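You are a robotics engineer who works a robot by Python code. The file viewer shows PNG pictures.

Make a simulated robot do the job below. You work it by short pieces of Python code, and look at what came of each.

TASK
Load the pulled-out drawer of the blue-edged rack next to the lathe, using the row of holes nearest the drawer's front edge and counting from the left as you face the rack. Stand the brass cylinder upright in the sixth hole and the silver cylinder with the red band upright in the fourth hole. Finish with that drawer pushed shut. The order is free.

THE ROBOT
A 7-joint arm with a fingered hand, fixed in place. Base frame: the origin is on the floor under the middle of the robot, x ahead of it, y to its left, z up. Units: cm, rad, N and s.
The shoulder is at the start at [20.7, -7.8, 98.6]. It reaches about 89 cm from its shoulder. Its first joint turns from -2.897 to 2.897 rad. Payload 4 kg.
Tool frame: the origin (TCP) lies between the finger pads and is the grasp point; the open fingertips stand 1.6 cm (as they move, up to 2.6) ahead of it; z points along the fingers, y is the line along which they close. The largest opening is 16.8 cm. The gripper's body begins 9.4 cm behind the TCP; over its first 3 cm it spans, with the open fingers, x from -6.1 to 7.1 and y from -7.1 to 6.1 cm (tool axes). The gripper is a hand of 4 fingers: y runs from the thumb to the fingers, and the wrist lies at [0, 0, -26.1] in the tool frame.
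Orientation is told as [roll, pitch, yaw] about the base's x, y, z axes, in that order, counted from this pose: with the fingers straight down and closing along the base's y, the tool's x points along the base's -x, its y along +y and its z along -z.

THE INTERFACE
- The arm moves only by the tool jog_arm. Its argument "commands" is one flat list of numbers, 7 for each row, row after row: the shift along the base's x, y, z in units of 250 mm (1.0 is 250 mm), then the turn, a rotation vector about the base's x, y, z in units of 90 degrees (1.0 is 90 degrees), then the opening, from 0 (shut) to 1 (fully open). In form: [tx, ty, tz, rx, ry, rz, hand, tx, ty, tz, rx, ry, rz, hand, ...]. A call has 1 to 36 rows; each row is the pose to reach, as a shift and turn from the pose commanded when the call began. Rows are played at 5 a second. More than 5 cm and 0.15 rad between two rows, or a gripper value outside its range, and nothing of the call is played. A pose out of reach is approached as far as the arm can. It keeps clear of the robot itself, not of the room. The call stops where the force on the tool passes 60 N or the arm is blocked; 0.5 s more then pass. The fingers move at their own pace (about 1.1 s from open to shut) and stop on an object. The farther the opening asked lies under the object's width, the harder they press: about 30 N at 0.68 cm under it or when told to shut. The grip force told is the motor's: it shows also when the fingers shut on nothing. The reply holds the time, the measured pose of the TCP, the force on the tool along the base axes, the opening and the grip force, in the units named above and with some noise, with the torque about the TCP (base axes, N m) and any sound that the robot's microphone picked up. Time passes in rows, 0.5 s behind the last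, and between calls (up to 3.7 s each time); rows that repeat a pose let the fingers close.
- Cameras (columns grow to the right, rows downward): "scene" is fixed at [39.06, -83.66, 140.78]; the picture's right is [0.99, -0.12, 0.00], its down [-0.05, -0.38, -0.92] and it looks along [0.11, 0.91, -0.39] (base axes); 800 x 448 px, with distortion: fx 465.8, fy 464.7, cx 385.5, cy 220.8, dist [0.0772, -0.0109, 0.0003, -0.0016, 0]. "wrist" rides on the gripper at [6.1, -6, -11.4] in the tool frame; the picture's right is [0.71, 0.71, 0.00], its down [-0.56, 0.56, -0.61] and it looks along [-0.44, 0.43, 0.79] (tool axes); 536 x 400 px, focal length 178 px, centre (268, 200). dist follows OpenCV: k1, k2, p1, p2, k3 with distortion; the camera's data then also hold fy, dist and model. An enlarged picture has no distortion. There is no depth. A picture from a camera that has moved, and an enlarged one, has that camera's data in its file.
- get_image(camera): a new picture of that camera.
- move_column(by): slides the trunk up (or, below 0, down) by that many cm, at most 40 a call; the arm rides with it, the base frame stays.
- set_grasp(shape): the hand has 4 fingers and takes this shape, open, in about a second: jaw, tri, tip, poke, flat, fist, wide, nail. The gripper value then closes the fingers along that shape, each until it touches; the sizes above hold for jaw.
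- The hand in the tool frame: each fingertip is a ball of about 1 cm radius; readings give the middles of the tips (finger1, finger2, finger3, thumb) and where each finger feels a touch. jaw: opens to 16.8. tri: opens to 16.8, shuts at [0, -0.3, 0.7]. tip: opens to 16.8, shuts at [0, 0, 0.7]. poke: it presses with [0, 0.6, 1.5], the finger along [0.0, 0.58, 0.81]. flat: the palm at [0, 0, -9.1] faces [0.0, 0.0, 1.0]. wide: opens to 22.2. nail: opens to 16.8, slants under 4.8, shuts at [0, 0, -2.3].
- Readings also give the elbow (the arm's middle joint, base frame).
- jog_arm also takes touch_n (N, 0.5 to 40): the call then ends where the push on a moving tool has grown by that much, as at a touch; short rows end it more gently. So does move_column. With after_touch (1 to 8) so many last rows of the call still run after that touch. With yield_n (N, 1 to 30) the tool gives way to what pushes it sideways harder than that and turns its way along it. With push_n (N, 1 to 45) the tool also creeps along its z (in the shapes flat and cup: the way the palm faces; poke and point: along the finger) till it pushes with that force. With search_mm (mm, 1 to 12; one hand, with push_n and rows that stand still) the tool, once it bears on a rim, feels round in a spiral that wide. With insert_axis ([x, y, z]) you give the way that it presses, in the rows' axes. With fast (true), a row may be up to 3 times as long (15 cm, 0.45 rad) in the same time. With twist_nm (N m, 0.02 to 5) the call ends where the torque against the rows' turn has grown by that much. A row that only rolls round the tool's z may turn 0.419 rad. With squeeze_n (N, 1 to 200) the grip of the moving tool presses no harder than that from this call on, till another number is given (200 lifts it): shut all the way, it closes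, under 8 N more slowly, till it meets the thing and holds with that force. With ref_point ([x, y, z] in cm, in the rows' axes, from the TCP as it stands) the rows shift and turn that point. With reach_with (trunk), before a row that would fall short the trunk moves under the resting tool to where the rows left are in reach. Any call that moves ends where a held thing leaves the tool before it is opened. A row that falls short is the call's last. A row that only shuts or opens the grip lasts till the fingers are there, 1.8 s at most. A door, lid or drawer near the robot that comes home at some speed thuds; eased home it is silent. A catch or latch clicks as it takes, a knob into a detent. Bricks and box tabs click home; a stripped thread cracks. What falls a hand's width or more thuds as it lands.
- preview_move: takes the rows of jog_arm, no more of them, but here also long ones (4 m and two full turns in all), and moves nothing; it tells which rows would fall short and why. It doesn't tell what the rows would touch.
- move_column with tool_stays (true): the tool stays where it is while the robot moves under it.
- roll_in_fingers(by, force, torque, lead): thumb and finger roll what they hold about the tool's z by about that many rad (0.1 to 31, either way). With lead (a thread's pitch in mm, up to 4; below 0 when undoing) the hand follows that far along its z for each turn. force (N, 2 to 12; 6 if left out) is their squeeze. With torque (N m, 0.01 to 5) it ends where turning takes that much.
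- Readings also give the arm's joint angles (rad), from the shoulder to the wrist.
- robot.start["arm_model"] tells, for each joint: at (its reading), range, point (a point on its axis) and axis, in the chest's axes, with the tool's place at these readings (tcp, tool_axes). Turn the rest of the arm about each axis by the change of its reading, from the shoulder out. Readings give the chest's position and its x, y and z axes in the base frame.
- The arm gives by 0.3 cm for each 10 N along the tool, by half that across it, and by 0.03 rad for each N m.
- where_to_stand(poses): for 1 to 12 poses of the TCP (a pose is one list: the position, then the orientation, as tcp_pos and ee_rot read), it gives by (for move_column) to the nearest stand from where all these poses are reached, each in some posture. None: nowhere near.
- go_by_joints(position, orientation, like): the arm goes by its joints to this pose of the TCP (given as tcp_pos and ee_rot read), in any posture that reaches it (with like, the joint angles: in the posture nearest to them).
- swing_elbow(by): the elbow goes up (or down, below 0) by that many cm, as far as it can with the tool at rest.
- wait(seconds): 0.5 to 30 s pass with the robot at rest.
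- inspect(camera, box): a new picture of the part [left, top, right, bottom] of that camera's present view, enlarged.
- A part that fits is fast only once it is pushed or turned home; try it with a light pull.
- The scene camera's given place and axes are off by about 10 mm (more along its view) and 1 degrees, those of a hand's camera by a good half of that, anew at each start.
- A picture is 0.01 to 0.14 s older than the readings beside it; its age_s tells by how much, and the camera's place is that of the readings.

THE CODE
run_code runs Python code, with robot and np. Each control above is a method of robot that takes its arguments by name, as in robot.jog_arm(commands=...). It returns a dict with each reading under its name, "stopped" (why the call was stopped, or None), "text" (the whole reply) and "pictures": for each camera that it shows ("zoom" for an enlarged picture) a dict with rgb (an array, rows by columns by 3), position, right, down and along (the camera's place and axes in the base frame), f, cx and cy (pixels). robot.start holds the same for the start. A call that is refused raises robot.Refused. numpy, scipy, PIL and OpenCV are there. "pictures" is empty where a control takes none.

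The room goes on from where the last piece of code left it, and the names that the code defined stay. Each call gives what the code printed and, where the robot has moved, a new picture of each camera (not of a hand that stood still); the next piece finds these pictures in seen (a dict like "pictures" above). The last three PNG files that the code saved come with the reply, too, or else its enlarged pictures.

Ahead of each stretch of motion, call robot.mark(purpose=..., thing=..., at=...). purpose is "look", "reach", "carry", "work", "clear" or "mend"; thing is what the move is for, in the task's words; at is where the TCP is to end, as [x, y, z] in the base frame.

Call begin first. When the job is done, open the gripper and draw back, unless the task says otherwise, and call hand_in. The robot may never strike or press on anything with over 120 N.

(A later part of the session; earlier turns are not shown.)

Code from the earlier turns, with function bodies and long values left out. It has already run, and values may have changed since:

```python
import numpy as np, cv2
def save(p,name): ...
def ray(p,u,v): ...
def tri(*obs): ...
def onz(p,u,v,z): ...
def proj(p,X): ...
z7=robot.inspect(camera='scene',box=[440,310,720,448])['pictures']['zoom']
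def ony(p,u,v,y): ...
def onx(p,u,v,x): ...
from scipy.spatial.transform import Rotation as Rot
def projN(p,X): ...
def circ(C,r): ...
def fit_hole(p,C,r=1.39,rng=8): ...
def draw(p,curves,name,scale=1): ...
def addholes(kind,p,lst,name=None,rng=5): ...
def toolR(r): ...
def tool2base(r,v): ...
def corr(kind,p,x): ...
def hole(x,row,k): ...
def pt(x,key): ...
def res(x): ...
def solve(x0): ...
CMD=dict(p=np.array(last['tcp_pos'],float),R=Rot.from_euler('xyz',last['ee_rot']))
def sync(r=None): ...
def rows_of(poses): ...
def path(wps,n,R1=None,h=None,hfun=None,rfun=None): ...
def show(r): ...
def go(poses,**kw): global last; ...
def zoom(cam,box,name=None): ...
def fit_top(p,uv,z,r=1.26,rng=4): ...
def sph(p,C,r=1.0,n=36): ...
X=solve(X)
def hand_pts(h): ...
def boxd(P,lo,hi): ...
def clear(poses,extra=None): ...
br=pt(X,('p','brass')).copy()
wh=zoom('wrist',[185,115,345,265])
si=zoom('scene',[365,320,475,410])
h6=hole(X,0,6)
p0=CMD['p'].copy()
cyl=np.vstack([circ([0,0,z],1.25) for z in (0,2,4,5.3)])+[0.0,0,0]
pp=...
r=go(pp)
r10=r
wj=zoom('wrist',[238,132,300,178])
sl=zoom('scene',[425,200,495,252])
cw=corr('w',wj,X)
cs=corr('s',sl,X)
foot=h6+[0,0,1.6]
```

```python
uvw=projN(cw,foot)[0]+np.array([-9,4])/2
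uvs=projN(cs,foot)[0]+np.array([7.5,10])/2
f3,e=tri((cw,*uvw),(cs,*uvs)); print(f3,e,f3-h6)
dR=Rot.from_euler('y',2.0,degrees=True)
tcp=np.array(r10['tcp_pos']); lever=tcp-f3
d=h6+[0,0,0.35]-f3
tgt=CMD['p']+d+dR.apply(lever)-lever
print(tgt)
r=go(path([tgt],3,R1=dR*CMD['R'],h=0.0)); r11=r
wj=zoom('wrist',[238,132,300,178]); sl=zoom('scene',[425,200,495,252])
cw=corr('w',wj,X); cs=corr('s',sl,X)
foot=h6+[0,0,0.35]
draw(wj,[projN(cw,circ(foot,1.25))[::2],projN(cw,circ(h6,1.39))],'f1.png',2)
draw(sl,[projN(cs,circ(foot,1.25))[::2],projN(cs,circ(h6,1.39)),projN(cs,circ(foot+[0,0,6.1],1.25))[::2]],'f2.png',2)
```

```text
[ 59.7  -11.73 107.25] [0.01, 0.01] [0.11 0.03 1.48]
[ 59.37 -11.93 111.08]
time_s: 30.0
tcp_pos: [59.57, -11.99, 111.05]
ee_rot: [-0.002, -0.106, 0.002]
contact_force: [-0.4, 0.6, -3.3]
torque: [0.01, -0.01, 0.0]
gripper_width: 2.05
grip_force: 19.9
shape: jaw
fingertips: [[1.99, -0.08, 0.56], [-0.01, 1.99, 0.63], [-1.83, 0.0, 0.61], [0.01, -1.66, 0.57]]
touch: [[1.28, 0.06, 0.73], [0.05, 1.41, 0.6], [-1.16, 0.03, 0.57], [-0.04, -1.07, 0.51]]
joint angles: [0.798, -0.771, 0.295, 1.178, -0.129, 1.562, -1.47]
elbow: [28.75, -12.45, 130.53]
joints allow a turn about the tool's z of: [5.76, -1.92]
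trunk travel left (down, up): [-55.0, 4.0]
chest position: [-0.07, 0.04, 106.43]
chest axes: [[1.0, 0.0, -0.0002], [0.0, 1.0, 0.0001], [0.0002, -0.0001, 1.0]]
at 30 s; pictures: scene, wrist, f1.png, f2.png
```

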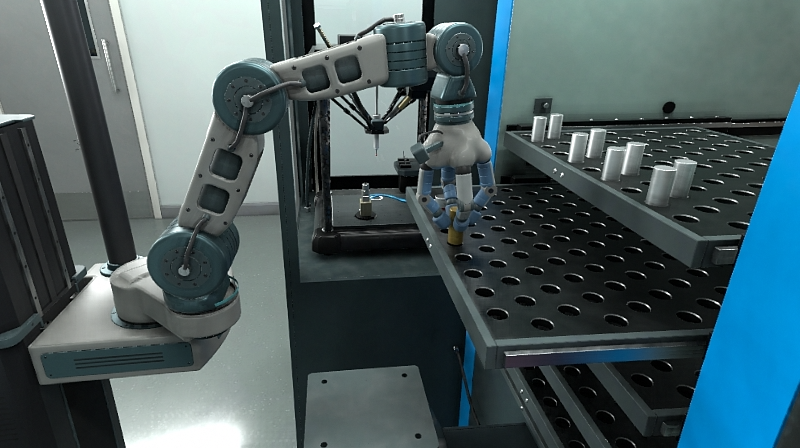

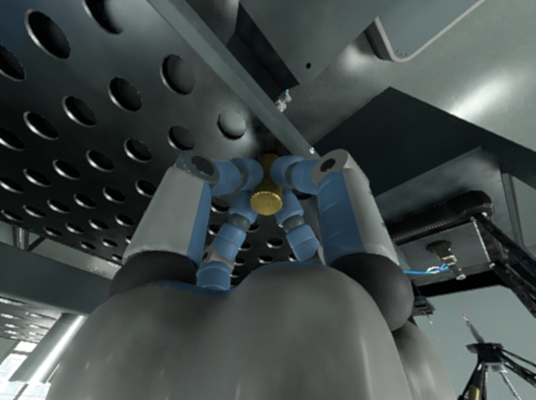

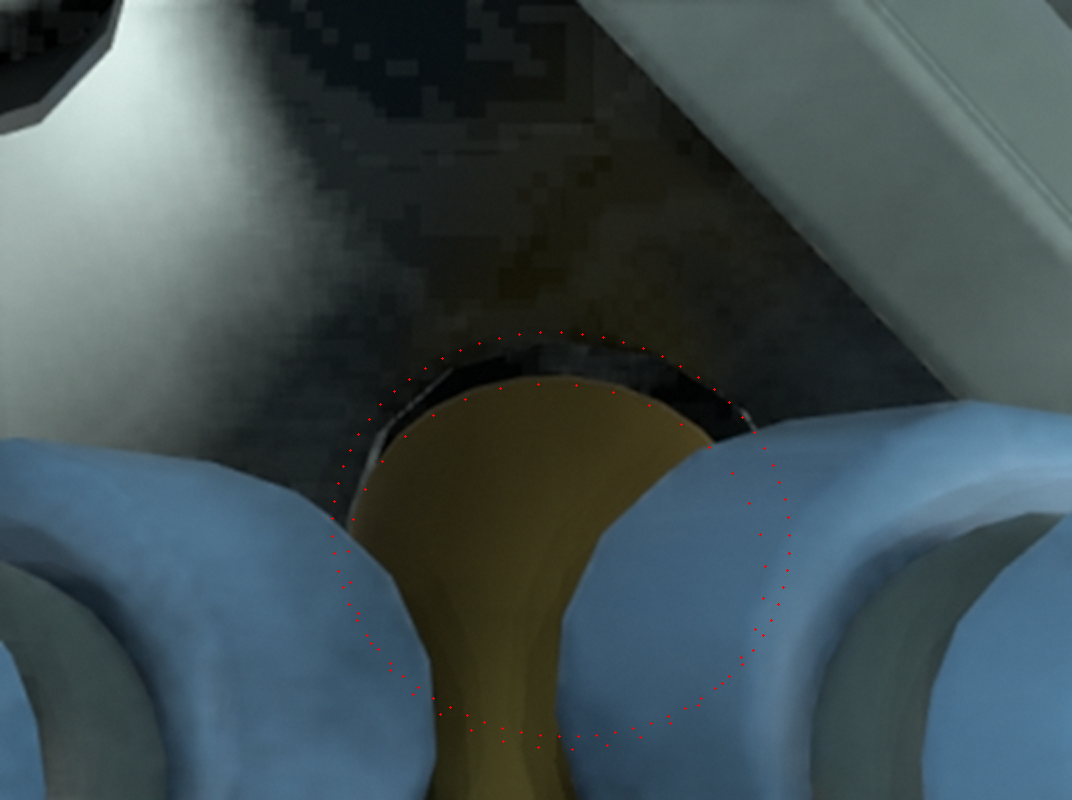

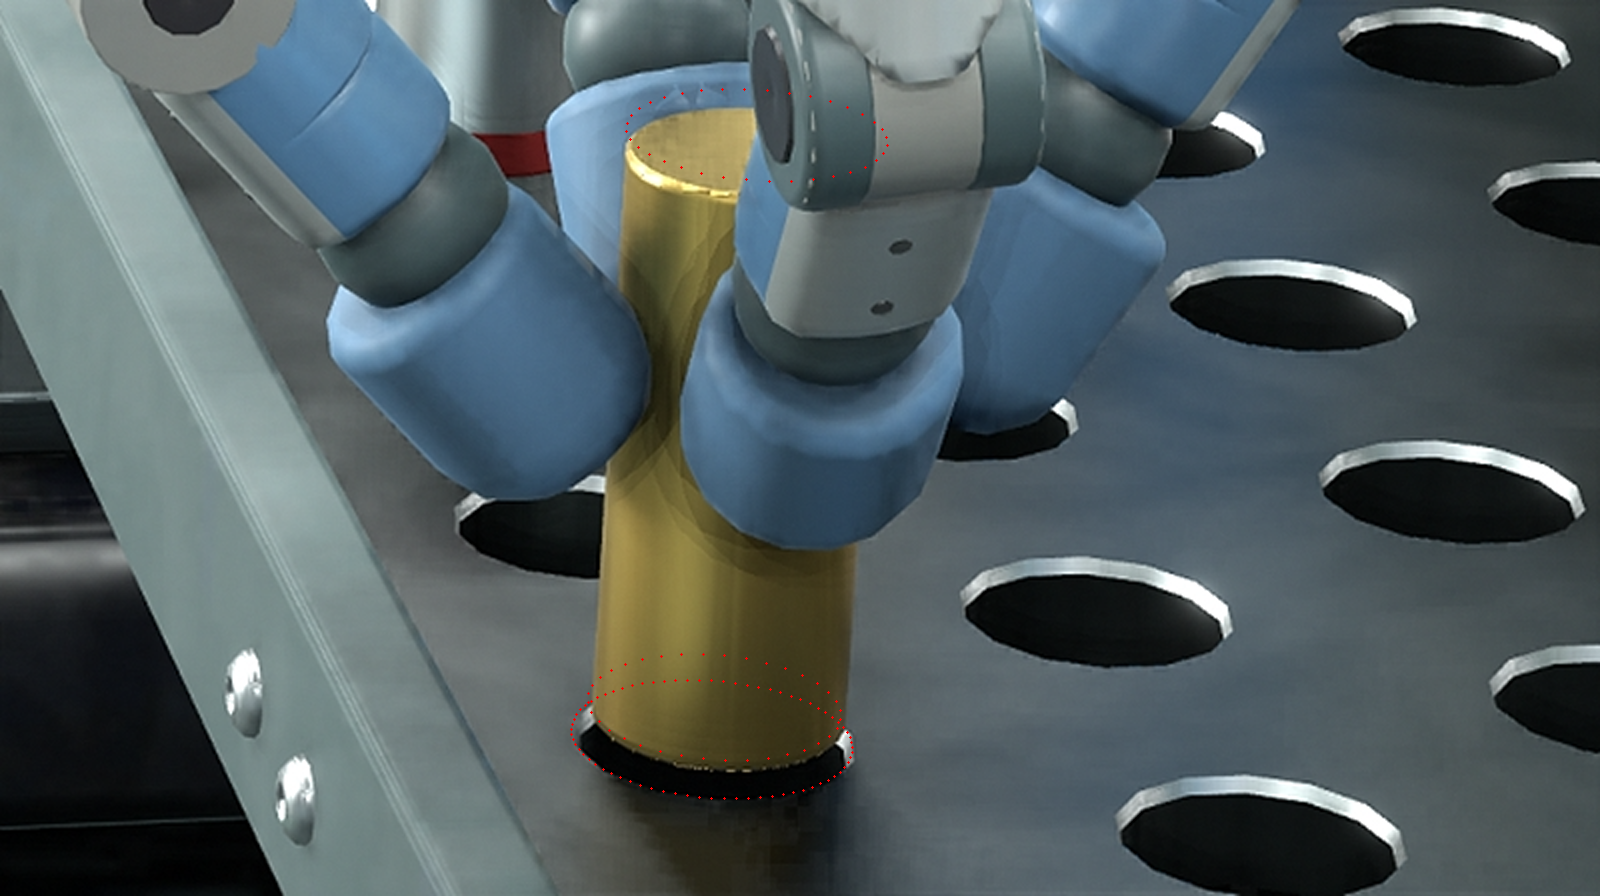

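```python
uvw=projN(cw,foot)[0]+np.array([-14,-15])/2
uvs=projN(cs,foot)[0]+np.array([3.5,10])/2
f3,e=tri((cw,*uvw),(cs,*uvs)); print(f3,e,f3-h6)
d=np.clip(h6-f3,-0.1,0.1)
p0=CMD['p'].copy()
pp=[(p0+np.array([d[0],d[1],-dz]),CMD['R'],0.0) for dz in np.r_[0.08,np.arange(0.25,2.3,0.25)]]
r=go(pp,touch_n=5); r12=r
wk=zoom('wrist',[225,125,315,225],'wk.png'); sl=zoom('scene',[425,200,495,252],'sl.png')
```

```text
[ 59.61 -11.87 106.06] [0.0, 0.0] [ 0.01 -0.11  0.29]
time_s: 32.4
tcp_pos: [59.44, -11.92, 109.41]
ee_rot: [-0.001, -0.106, 0.002]
contact_force: [-1.2, 0.8, -0.9]
torque: [0.04, 0.05, -0.04]
gripper_width: 2.04
grip_force: 19.8
shape: jaw
fingertips: [[1.93, -0.03, 0.63], [-0.01, 1.99, 0.63], [-1.83, 0.0, 0.61], [0.01, -1.66, 0.57]]
touch: [[1.25, 0.01, 0.74], [-0.03, 1.44, 0.64], [-1.17, -0.02, 0.61], [-0.01, -1.12, 0.59]]
joint angles: [1.005, -0.993, 0.426, 1.045, -0.351, 1.566, -1.234]
elbow: [28.99, -14.14, 128.94]
joints allow a turn about the tool's z of: [4.363, -2.443]
trunk travel left (down, up): [-55.0, 4.0]
chest position: [0.04, -0.07, 106.53]
chest axes: [[1.0, 0.0, -0.0001], [0.0, 1.0, 0.0002], [0.0001, -0.0002, 1.0]]
stopped in row 10: the force on the tool changed by as much as was asked; the commanded pose now lies on the row's line, as far along as the tool got
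at 32 s; pictures: scene, wrist, wk.png, sl.png
```

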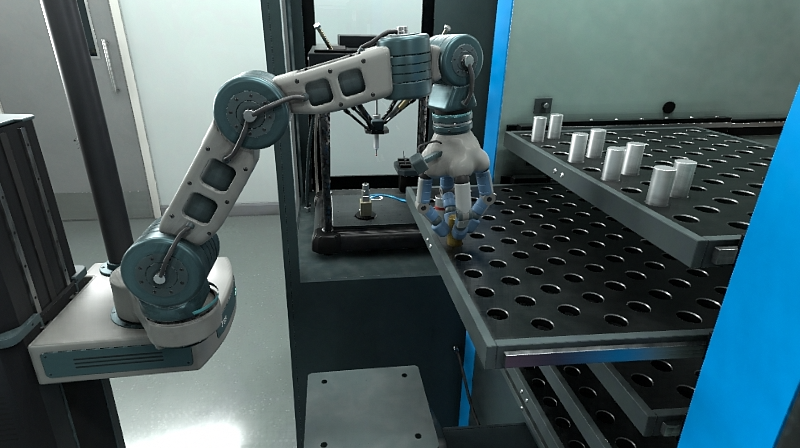

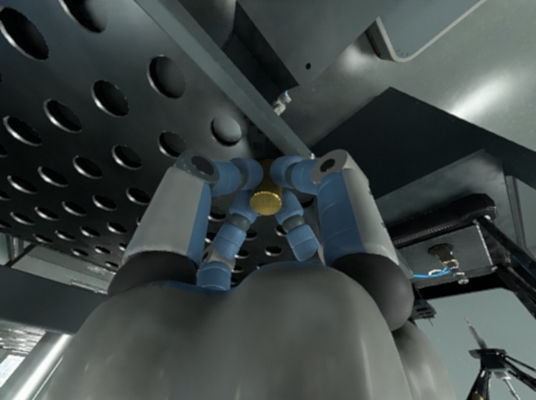

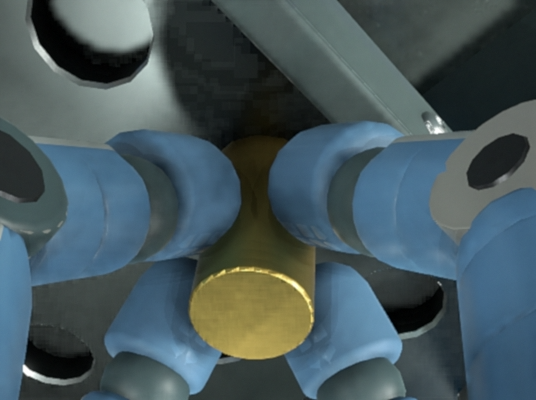

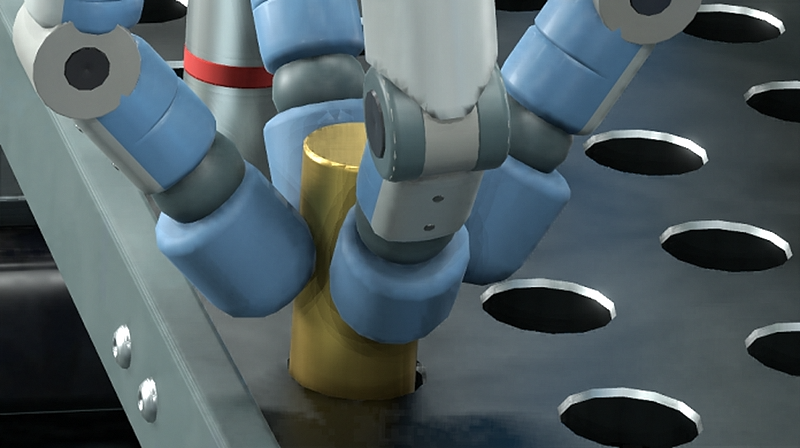

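```python
robot.mark(purpose='clear',thing='brass cylinder',at=[59.1,-11.9,113.8])
p0=CMD['p'].copy()
r=go([(p0,CMD['R'],0.36)]+path([[p0[0]-0.3,p0[1],113.8]],4,h=0.36)); r13=r
sm=zoom('scene',[405,180,505,255],'sm.png'); wm=zoom('wrist',[150,80,380,290],'wm.png')
def clear(poses,dx=0):
    for p,R,h in poses:
        H=hand_pts(h)
        P=np.array(p)+H@(R.as_matrix()@np.diag([-1.,1,-1])).T
        print(np.array(p),round(np.degrees(R.as_rotvec()[1]),1),round(h,2),'drawer %.1f'%boxd(P,[55.9+dx,-40.5,102.4],[110,19,106.1]),'silver %.1f'%boxd(P,[58.3+dx,-2.4,104],[61+dx,.3,110.8]),'brass %.1f'%boxd(P,[58.25+dx,-13.1,104],[60.95+dx,-10.4,110.8]),'upper %.1f'%boxd(P,[78.8,-40.5,114.5],[120,19,124]))
R45=Rot.from_euler('y',-47,degrees=True)
pp=path([[55,-12.5,114.3],[51.3,-13.5,110],[51.2,-14,105.6],[52.4,-14,103.9]],13,R1=R45,hfun=lambda a:float(0.36*np.clip((0.55-a)/0.4,0,1)),rfun=lambda a:a)
clear(pp); clear([([76.7,-14,103.9],R45,0)],dx=22.8)
print(robot.preview_move(commands=rows_of(pp+[([65,-14,103.9],R45,0),([78,-14,103.9],R45,0)]))['text'])
```

```text
time_s: 34.9
tcp_pos: [59.16, -11.97, 113.81]
ee_rot: [-0.001, -0.106, 0.002]
contact_force: [0.6, -0.2, 0.2]
torque: [-0.07, -0.01, -0.03]
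gripper_width: 6.1
grip_force: 0.1
shape: jaw
fingertips: [[3.93, 0.0, 0.74], [-0.03, 3.96, 0.66], [-3.84, 0.03, 0.58], [0.0, -4.0, 0.62]]
joint angles: [0.794, -0.792, 0.309, 1.065, 0.009, 1.663, -1.583]
elbow: [29.51, -11.9, 130.48]
joints allow a turn about the tool's z of: [5.236, -1.396]
trunk travel left (down, up): [-55.0, 4.0]
chest position: [0.01, -0.1, 106.8]
chest axes: [[1.0, 0.0, 0.0], [0.0, 1.0, -0.0001], [0.0, 0.0001, 1.0]]
[ 58.59 -11.98 113.96] -7.3 0.36 drawer 6.0 silver 5.1 brass 2.8 upper 13.2
[ 57.67 -12.09 114.14] -9.4 0.36 drawer 6.1 silver 5.3 brass 2.7 upper 14.3
[ 56.5  -12.25 114.27] -12.3 0.36 drawer 6.4 silver 5.7 brass 2.9 upper 15.8
[ 55.22 -12.46 114.3 ] -15.9 0.28 drawer 6.6 silver 6.8 brass 2.9 upper 17.8
[ 53.86 -12.73 113.9 ] -19.9 0.19 drawer 6.5 silver 7.9 brass 2.9 upper 20.1
[ 52.43 -13.06 112.54] -24.3 0.09 drawer 5.8 silver 9.1 brass 3.4 upper 22.4
[ 51.45 -13.38 110.76] -28.8 0.0 drawer 4.7 silver 9.9 brass 4.6 upper 24.4
[ 51.26 -13.64 109.13] -33.2 0.0 drawer 3.6 silver 10.0 brass 4.8 upper 25.1
[ 51.22 -13.87 107.44] -37.2 0.0 drawer 2.8 silver 10.0 brass 5.0 upper 25.6
[ 51.2  -13.99 105.99] -40.8 0.0 drawer 2.6 silver 10.2 brass 5.0 upper 26.1
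[ 51.42 -14.   104.97] -43.7 0.0 drawer 2.4 silver 10.2 brass 4.8 upper 26.3
[ 52.01 -14.   104.28] -45.8 0.0 drawer 1.8 silver 9.9 brass 4.2 upper 26.0
[ 52.4 -14.  103.9] -47.0 0.0 drawer 1.4 silver 9.7 brass 3.8 upper 25.8
[ 76.7 -14.  103.9] -47.0 0 drawer 0.0 silver 8.6 brass 2.3 upper 3.3
every row is in reach
fingertips at the last pose, as now bent (base frame): [[75.8, -14.0, 100.5], [78.5, -10.0, 103.4], [81.1, -14.0, 106.3], [78.4, -18.0, 103.5]]
at 35 s; pictures: scene, wrist, sm.png, wm.png
```

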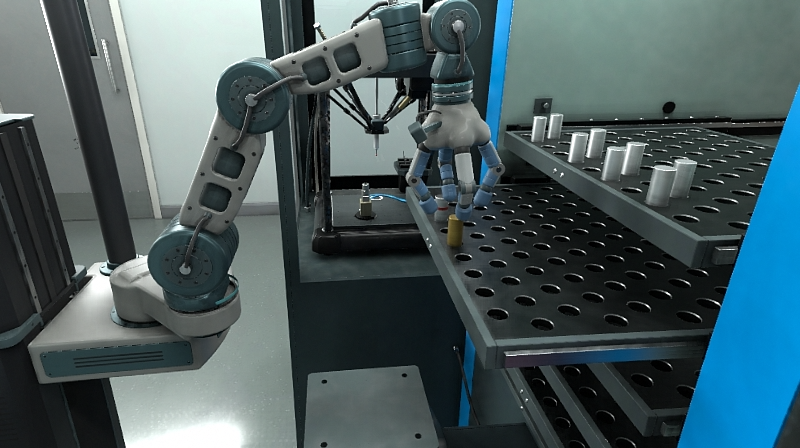

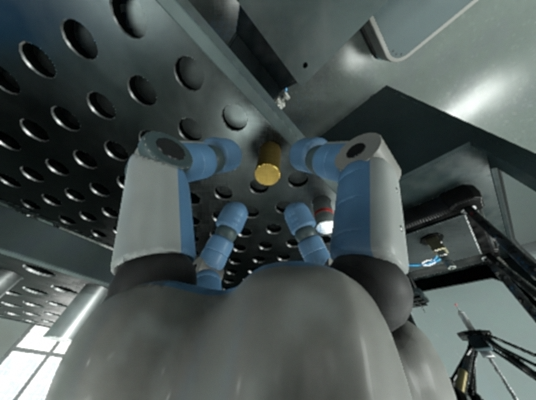

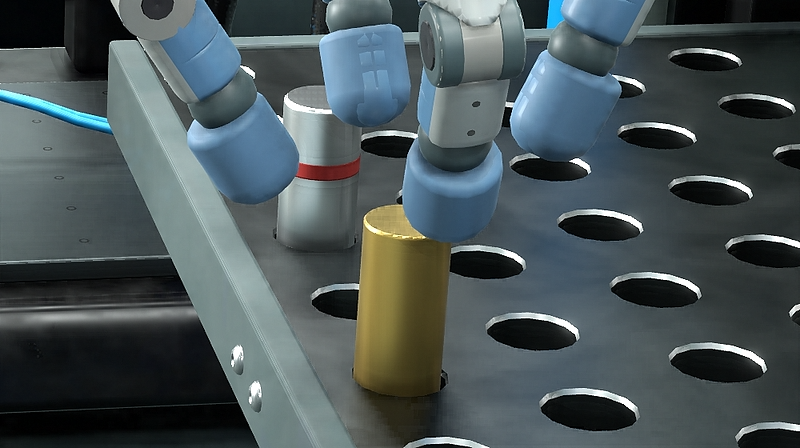

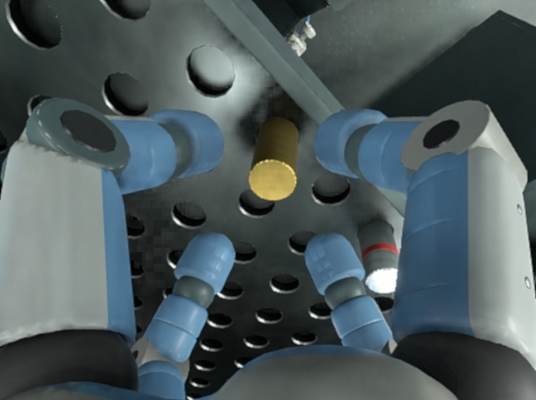

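```python
robot.mark(purpose='reach',thing='front of the pulled-out drawer',at=[52.4,-14,103.9])
r=go(pp); r14=r
sn=zoom('scene',[340,160,510,300],'sn.png')
print([tool2base(r,t) for t in r['fingertips']])
```

```text
time_s: 38.0
tcp_pos: [52.36, -14.04, 103.93]
ee_rot: [-0.001, -0.823, 0.002]
contact_force: [-0.4, 0.1, 0.2]
torque: [0.02, -0.01, -0.02]
gripper_width: 0.0
grip_force: 10.0
shape: jaw
fingertips: [[1.14, 0.04, 0.85], [-0.02, 1.09, 0.88], [-1.23, 0.0, 0.96], [0.03, -0.99, 0.89]]
joint angles: [0.99, -0.979, -0.48, 2.527, -0.009, 0.272, -1.578]
elbow: [6.24, -13.84, 131.6]
joints allow a turn about the tool's z of: [4.538, -1.396]
trunk travel left (down, up): [-55.0, 4.0]
chest position: [-0.09, -0.06, 106.61]
chest axes: [[1.0, 0.0, 0.0003], [0.0, 1.0, 0.0005], [-0.0003, -0.0005, 1.0]]
[array([ 52.21, -14.  , 102.52]), array([ 53.02, -12.95, 103.35]), array([ 53.9 , -14.04, 104.18]), array([ 52.99, -15.03, 103.3 ])]
at 38 s; pictures: scene, wrist, sn.png
```

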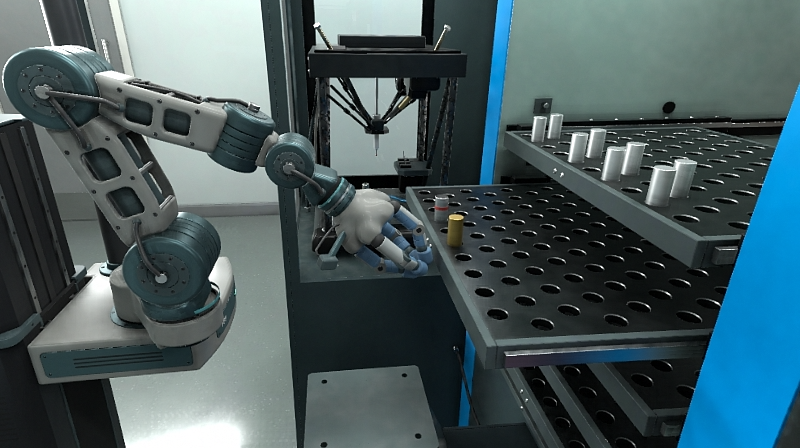

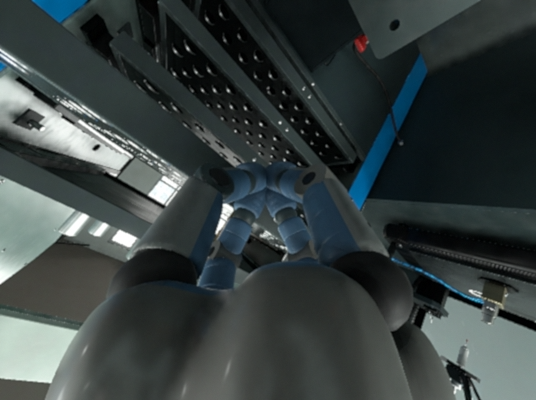

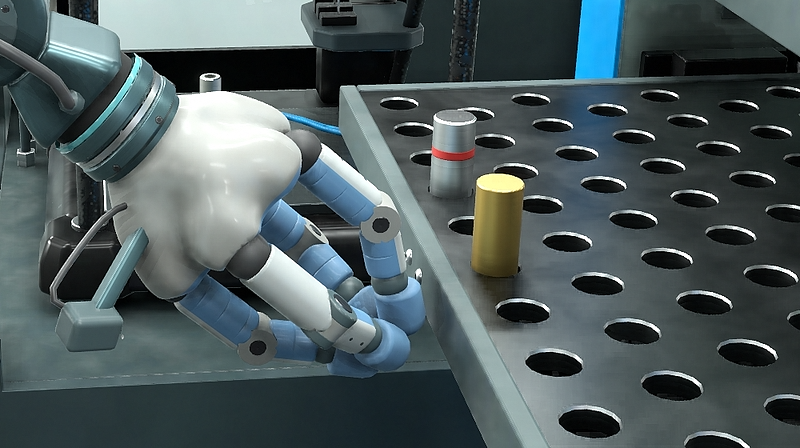

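```python
robot.mark(purpose='work',thing='pulled-out drawer, pushed shut',at=[76.5,-14,103.9])
p0=CMD['p'].copy()
pp=[(p0+np.array([dx,0,0]),CMD['R'],0.0) for dx in np.arange(0.5,4.6,0.5)]
r=go(pp,touch_n=25); r15=r
sn=zoom('scene',[370,160,540,300],'sn.png')
```

```text
time_s: 40.2
tcp_pos: [56.76, -13.96, 103.94]
ee_rot: [0.0, -0.818, 0.001]
contact_force: [-5.0, -0.9, 0.6]
torque: [-0.02, -0.02, -0.01]
gripper_width: 0.0
grip_force: 20.0
shape: jaw
fingertips: [[0.88, -0.02, 0.84], [0.0, 0.8, 0.68], [-0.85, 0.02, 0.74], [0.07, -0.95, 0.75]]
joint angles: [1.009, -1.009, -0.281, 2.374, 0.0, 0.23, -1.571]
elbow: [10.75, -13.98, 132.87]
joints allow a turn about the tool's z of: [4.712, -1.396]
trunk travel left (down, up): [-55.0, 4.0]
chest position: [-0.12, -0.01, 106.58]
chest axes: [[1.0, 0.0, 0.0006], [0.0, 1.0, 0.0], [-0.0006, 0.0, 1.0]]
at 40 s; pictures: scene, wrist, sn.png
```

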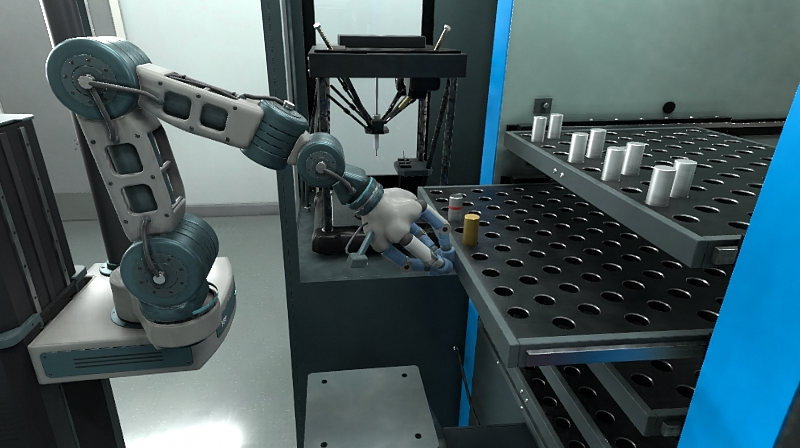

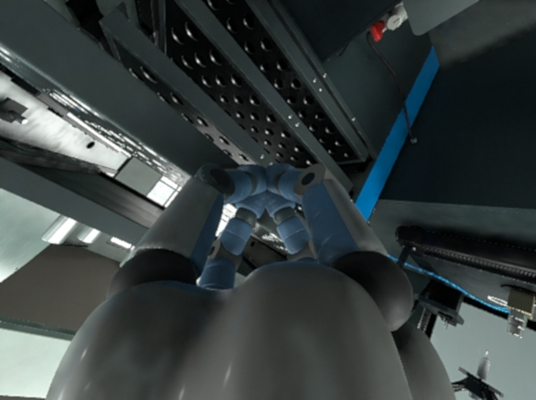

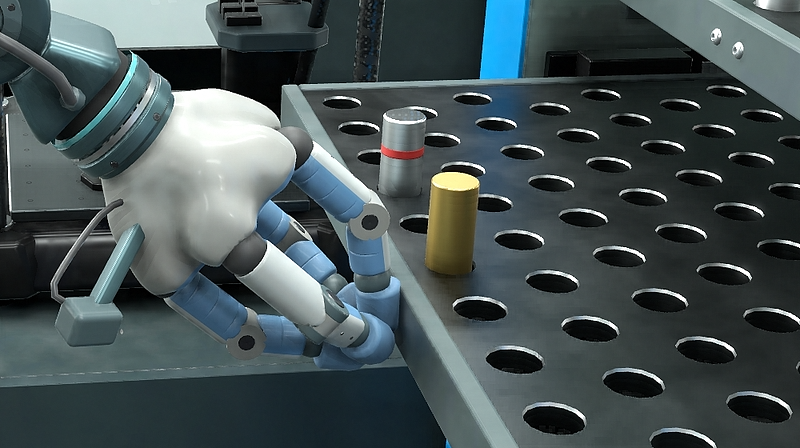

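```python
pp=path([[74.0,CMD['p'][1],CMD['p'][2]]],16,h=0.0)
r=go(pp); r16=r
so=zoom('scene',[480,150,760,400],'so.png')
```

```text
time_s: 43.8
tcp_pos: [73.66, -13.92, 103.84]
ee_rot: [0.0, -0.818, 0.001]
contact_force: [-5.6, -0.2, 0.5]
torque: [-0.01, 0.0, 0.0]
gripper_width: 0.0
grip_force: 19.9
shape: jaw
fingertips: [[0.88, -0.02, 0.84], [0.0, 0.8, 0.68], [-0.89, 0.02, 0.62], [0.07, -0.95, 0.75]]
joint angles: [0.799, -0.733, 0.253, 1.778, -0.052, 0.293, -1.602]
elbow: [27.57, -12.56, 131.11]
joints allow a turn about the tool's z of: [4.712, -1.396]
trunk travel left (down, up): [-55.0, 4.0]
chest position: [-0.13, -0.01, 106.58]
chest axes: [[1.0, -0.0001, 0.0008], [0.0001, 1.0, 0.0], [-0.0008, 0.0, 1.0]]
at 44 s; pictures: scene, wrist, so.png
```

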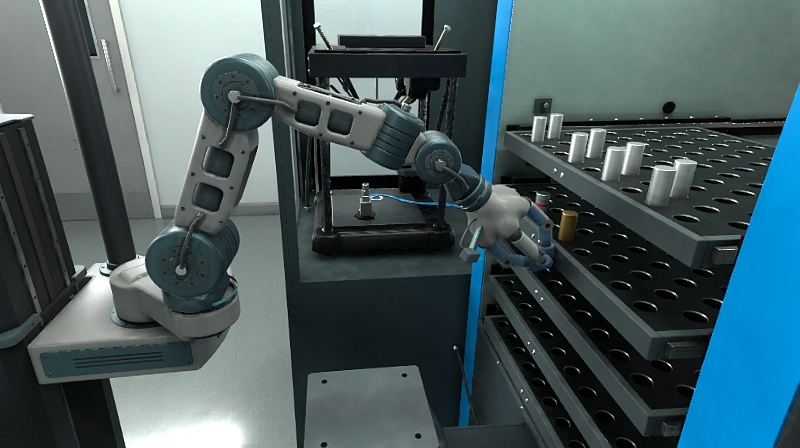

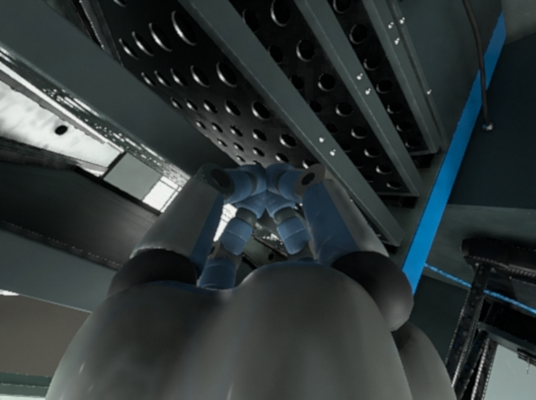

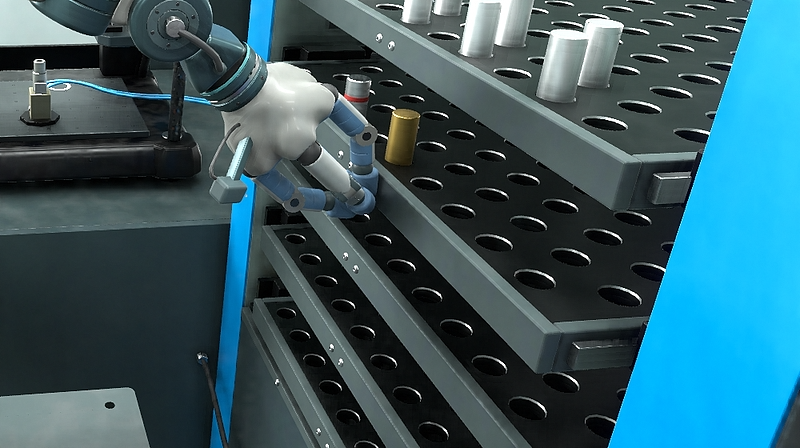

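```python
c=corr('s',so,X)
print('ours',ony(c,545,325,-40.1),'upper',ony(c,626,158,-40.1))
p0=CMD['p'].copy()
pp=[(p0+np.array([dx,0,0]),CMD['R'],0.0) for dx in np.r_[0.5,1.0,1.5,1.9,2.3,2.6,np.arange(2.85,4.7,0.25)]]
r=go(pp,touch_n=14); r17=r
so=zoom('scene',[480,150,760,400],'so.png'); sp=zoom('scene',[620,220,760,448],'sp.png')
```

```text
ours [ 75.19 -40.1  106.81] upper [ 77.62 -40.1  118.79]
time_s: 46.0
tcp_pos: [76.53, -13.82, 103.68]
ee_rot: [0.0, -0.816, 0.003]
contact_force: [-0.3, 0.6, -0.5]
torque: [0.02, 0.02, -0.01]
gripper_width: 0.0
grip_force: 19.8
shape: jaw
fingertips: [[0.88, -0.02, 0.84], [0.0, 0.8, 0.68], [-0.99, 0.08, 0.76], [0.01, -0.83, 0.75]]
joint angles: [0.759, -0.682, 0.332, 1.667, -0.061, 0.328, -1.606]
elbow: [30.08, -12.46, 130.37]
joints allow a turn about the tool's z of: [4.712, -1.396]
trunk travel left (down, up): [-55.0, 4.0]
chest position: [-0.04, -0.01, 106.58]
chest axes: [[1.0, 0.0001, 0.0], [-0.0001, 1.0, 0.0], [0.0, 0.0, 1.0]]
heard: click
stopped in row 9: the force on the tool changed by as much as was asked; the commanded pose now lies on the row's line, as far along as the tool got
at 46 s; pictures: scene, wrist, so.png, sp.png
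```

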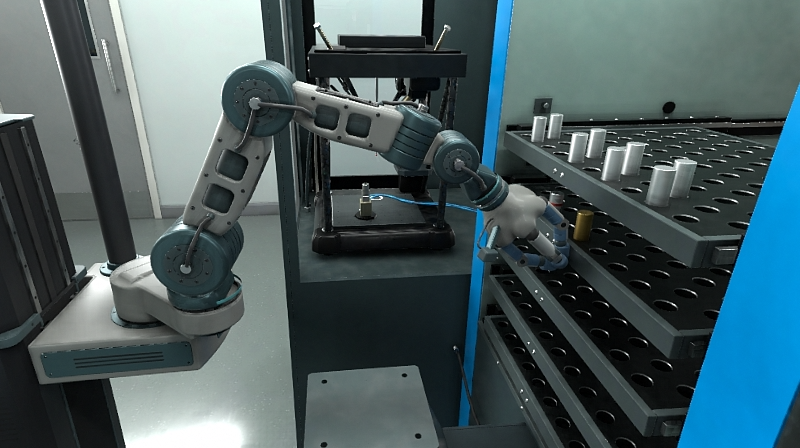

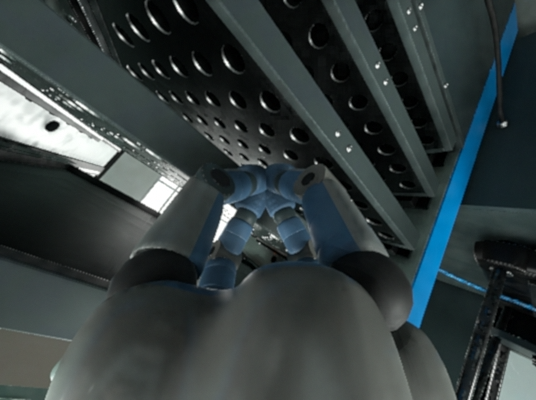

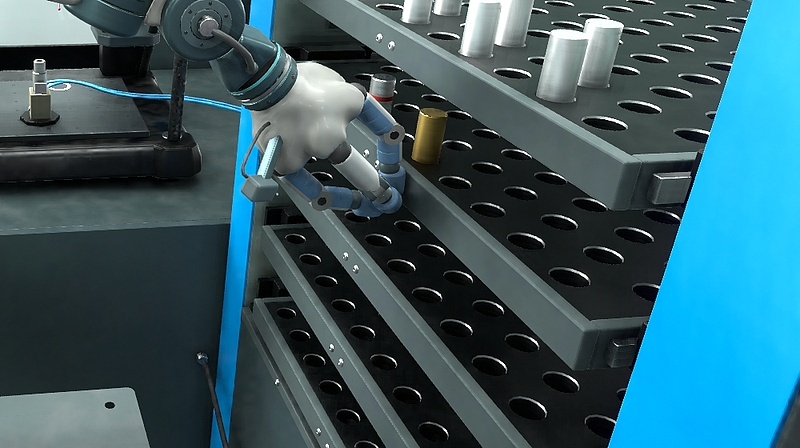

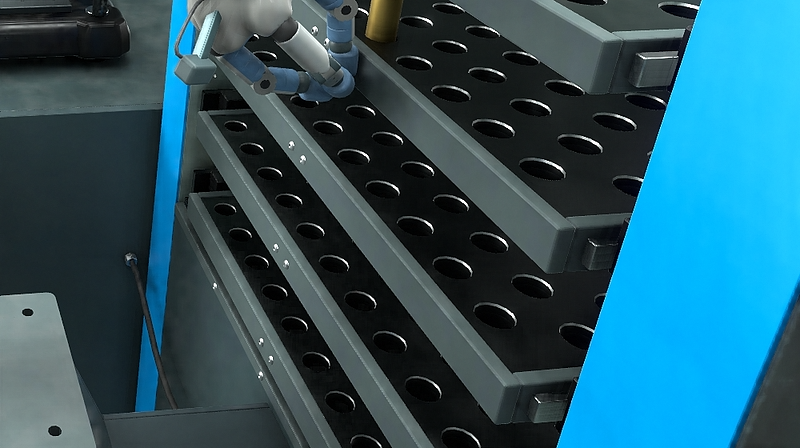

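```python
sq=zoom('scene',[640,225,760,448],'sq.png')
c=corr('s',sp,X)
ye=onz(corr('s',z7,X),139,153,106.0); print('open corner',ye)
for n,uv in dict(upper=(601,42),ours=(557,231),lower=(504,388)).items(): print(n,ony(c,*uv,ye[1]-0.16))
c=corr('s',so,X)
for n,uv in dict(upper=(392,45),ours=(378,166),lower=(355,268),lower2=(340,362)).items(): print('screw',n,ony(c,*uv,-9.58))
```

```text
open corner [ 55.74 -39.82 106.  ]
upper [ 77.57 -39.98 118.36]
ours [ 78.23 -39.98 105.88]
lower [ 77.69 -39.98  93.7 ]
screw upper [ 78.1   -9.58 116.7 ]
screw ours [ 78.68  -9.58 103.98]
screw lower [77.96 -9.58 92.07]
screw lower2 [77.96 -9.58 79.85]
at 46 s; pictures: sq.png
```

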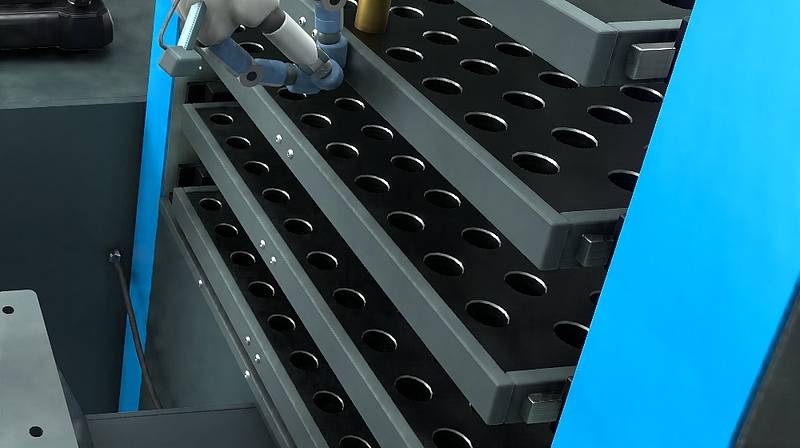

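```python
robot.mark(purpose='clear',thing='shut drawer',at=[60,-14,110])
p0=CMD['p'].copy()
pp=path([[72,p0[1],p0[2]+0.7],[60,-14,110]],10,R1=Rot.from_euler('y',-35,degrees=True),hfun=lambda a:float(np.clip((a-0.25)/0.65,0,1)),rfun=lambda a:np.clip((a-0.2)/0.8,0,1))
clear(pp,dx=22.8)
r=go(pp); r18=r
sr=zoom('scene',[490,170,640,280],'sr.png'); so=zoom('scene',[480,150,760,400],'so.png'); wn=zoom('wrist',[60,80,420,350],'wn.png')
```

```text
[ 75.75 -13.82 103.75] -46.8 0.0 drawer 0.8 silver 9.2 brass 3.2 upper 4.1
[ 74.35 -13.82 103.94] -46.8 0.0 drawer 2.2 silver 10.2 brass 4.6 upper 4.9
[ 72.47 -13.82 104.28] -46.3 0.0 drawer 4.1 silver 11.6 brass 6.5 upper 6.2
[ 70.27 -13.82 104.82] -44.4 0.17 drawer 5.3 silver 12.3 brass 7.7 upper 7.1
[ 67.93 -13.84 105.6 ] -42.3 0.38 drawer 6.5 silver 12.5 brass 8.7 upper 7.8
[ 65.62 -13.87 106.59] -40.3 0.6 drawer 8.0 silver 12.9 brass 9.5 upper 7.9
[ 63.55 -13.91 107.68] -38.4 0.8 drawer 9.5 silver 13.3 brass 10.2 upper 8.0
[ 61.86 -13.95 108.71] -36.8 0.97 drawer 10.9 silver 13.6 brass 10.9 upper 8.4
[ 60.66 -13.98 109.52] -35.6 1.0 drawer 12.1 silver 14.5 brass 12.0 upper 9.2
[ 60. -14. 110.] -35.0 1.0 drawer 12.8 silver 15.1 brass 12.7 upper 9.8
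time_s: 48.5
tcp_pos: [59.83, -14.17, 110.2]
ee_rot: [0.0, -0.618, -0.009]
contact_force: [0.0, -0.7, 0.9]
torque: [0.02, -0.03, -0.03]
gripper_width: 16.31
grip_force: 0.0
shape: jaw
fingertips: [[8.75, -0.01, 0.71], [0.06, 8.78, 0.75], [-8.8, -0.06, 0.73], [0.01, -9.1, 0.7]]
joint angles: [0.857, -0.791, -0.168, 1.918, -0.047, 0.775, -1.585]
elbow: [16.26, -12.44, 133.02]
joints allow a turn about the tool's z of: [4.538, -1.396]
trunk travel left (down, up): [-55.0, 4.0]
chest position: [-0.06, -0.01, 106.58]
chest axes: [[1.0, 0.0, 0.0], [0.0, 1.0, -0.0001], [0.0, 0.0001, 1.0]]
at 48 s; pictures: scene, wrist, sr.png, so.png, wn.png
```

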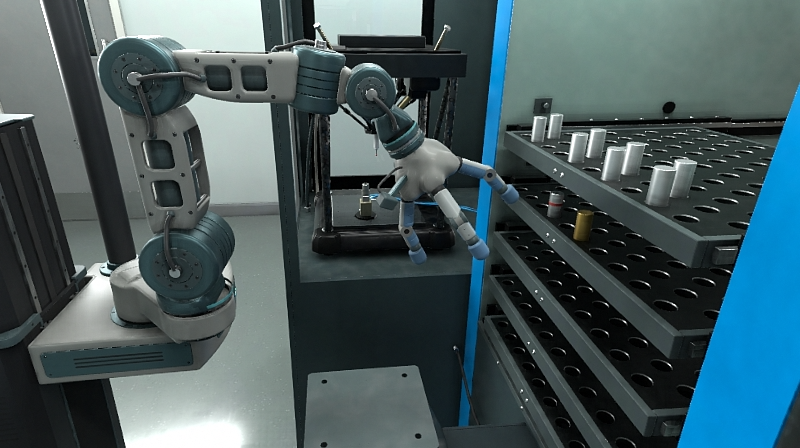

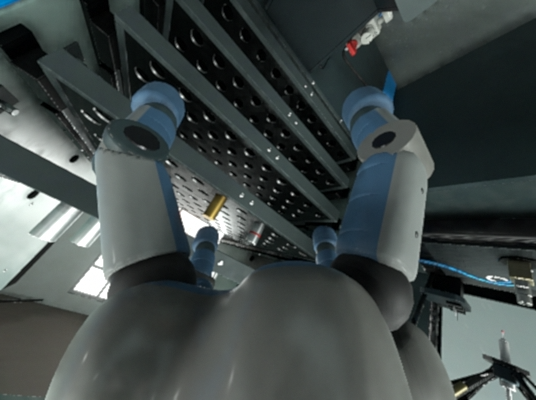

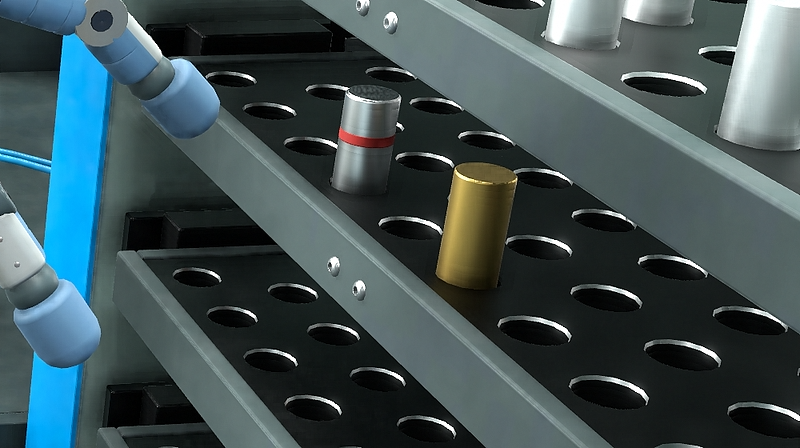

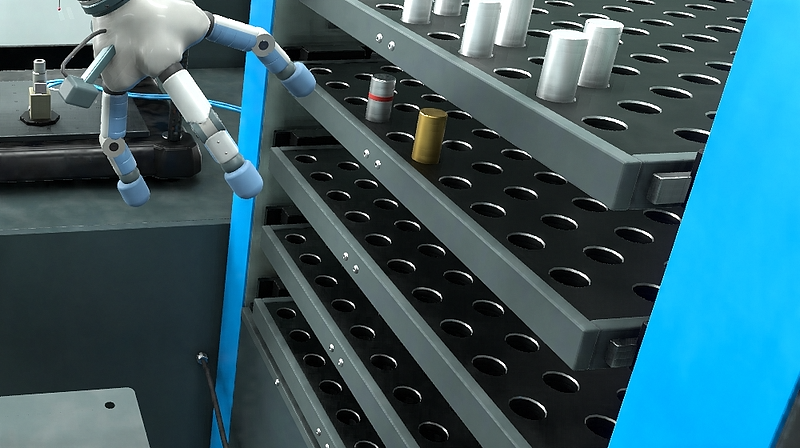

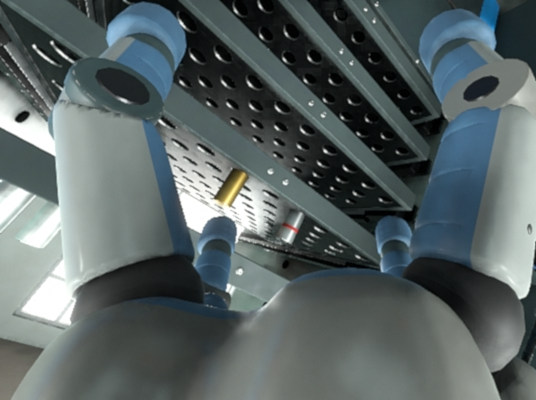

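Request:
hand_in()

```text
Handed in.
```

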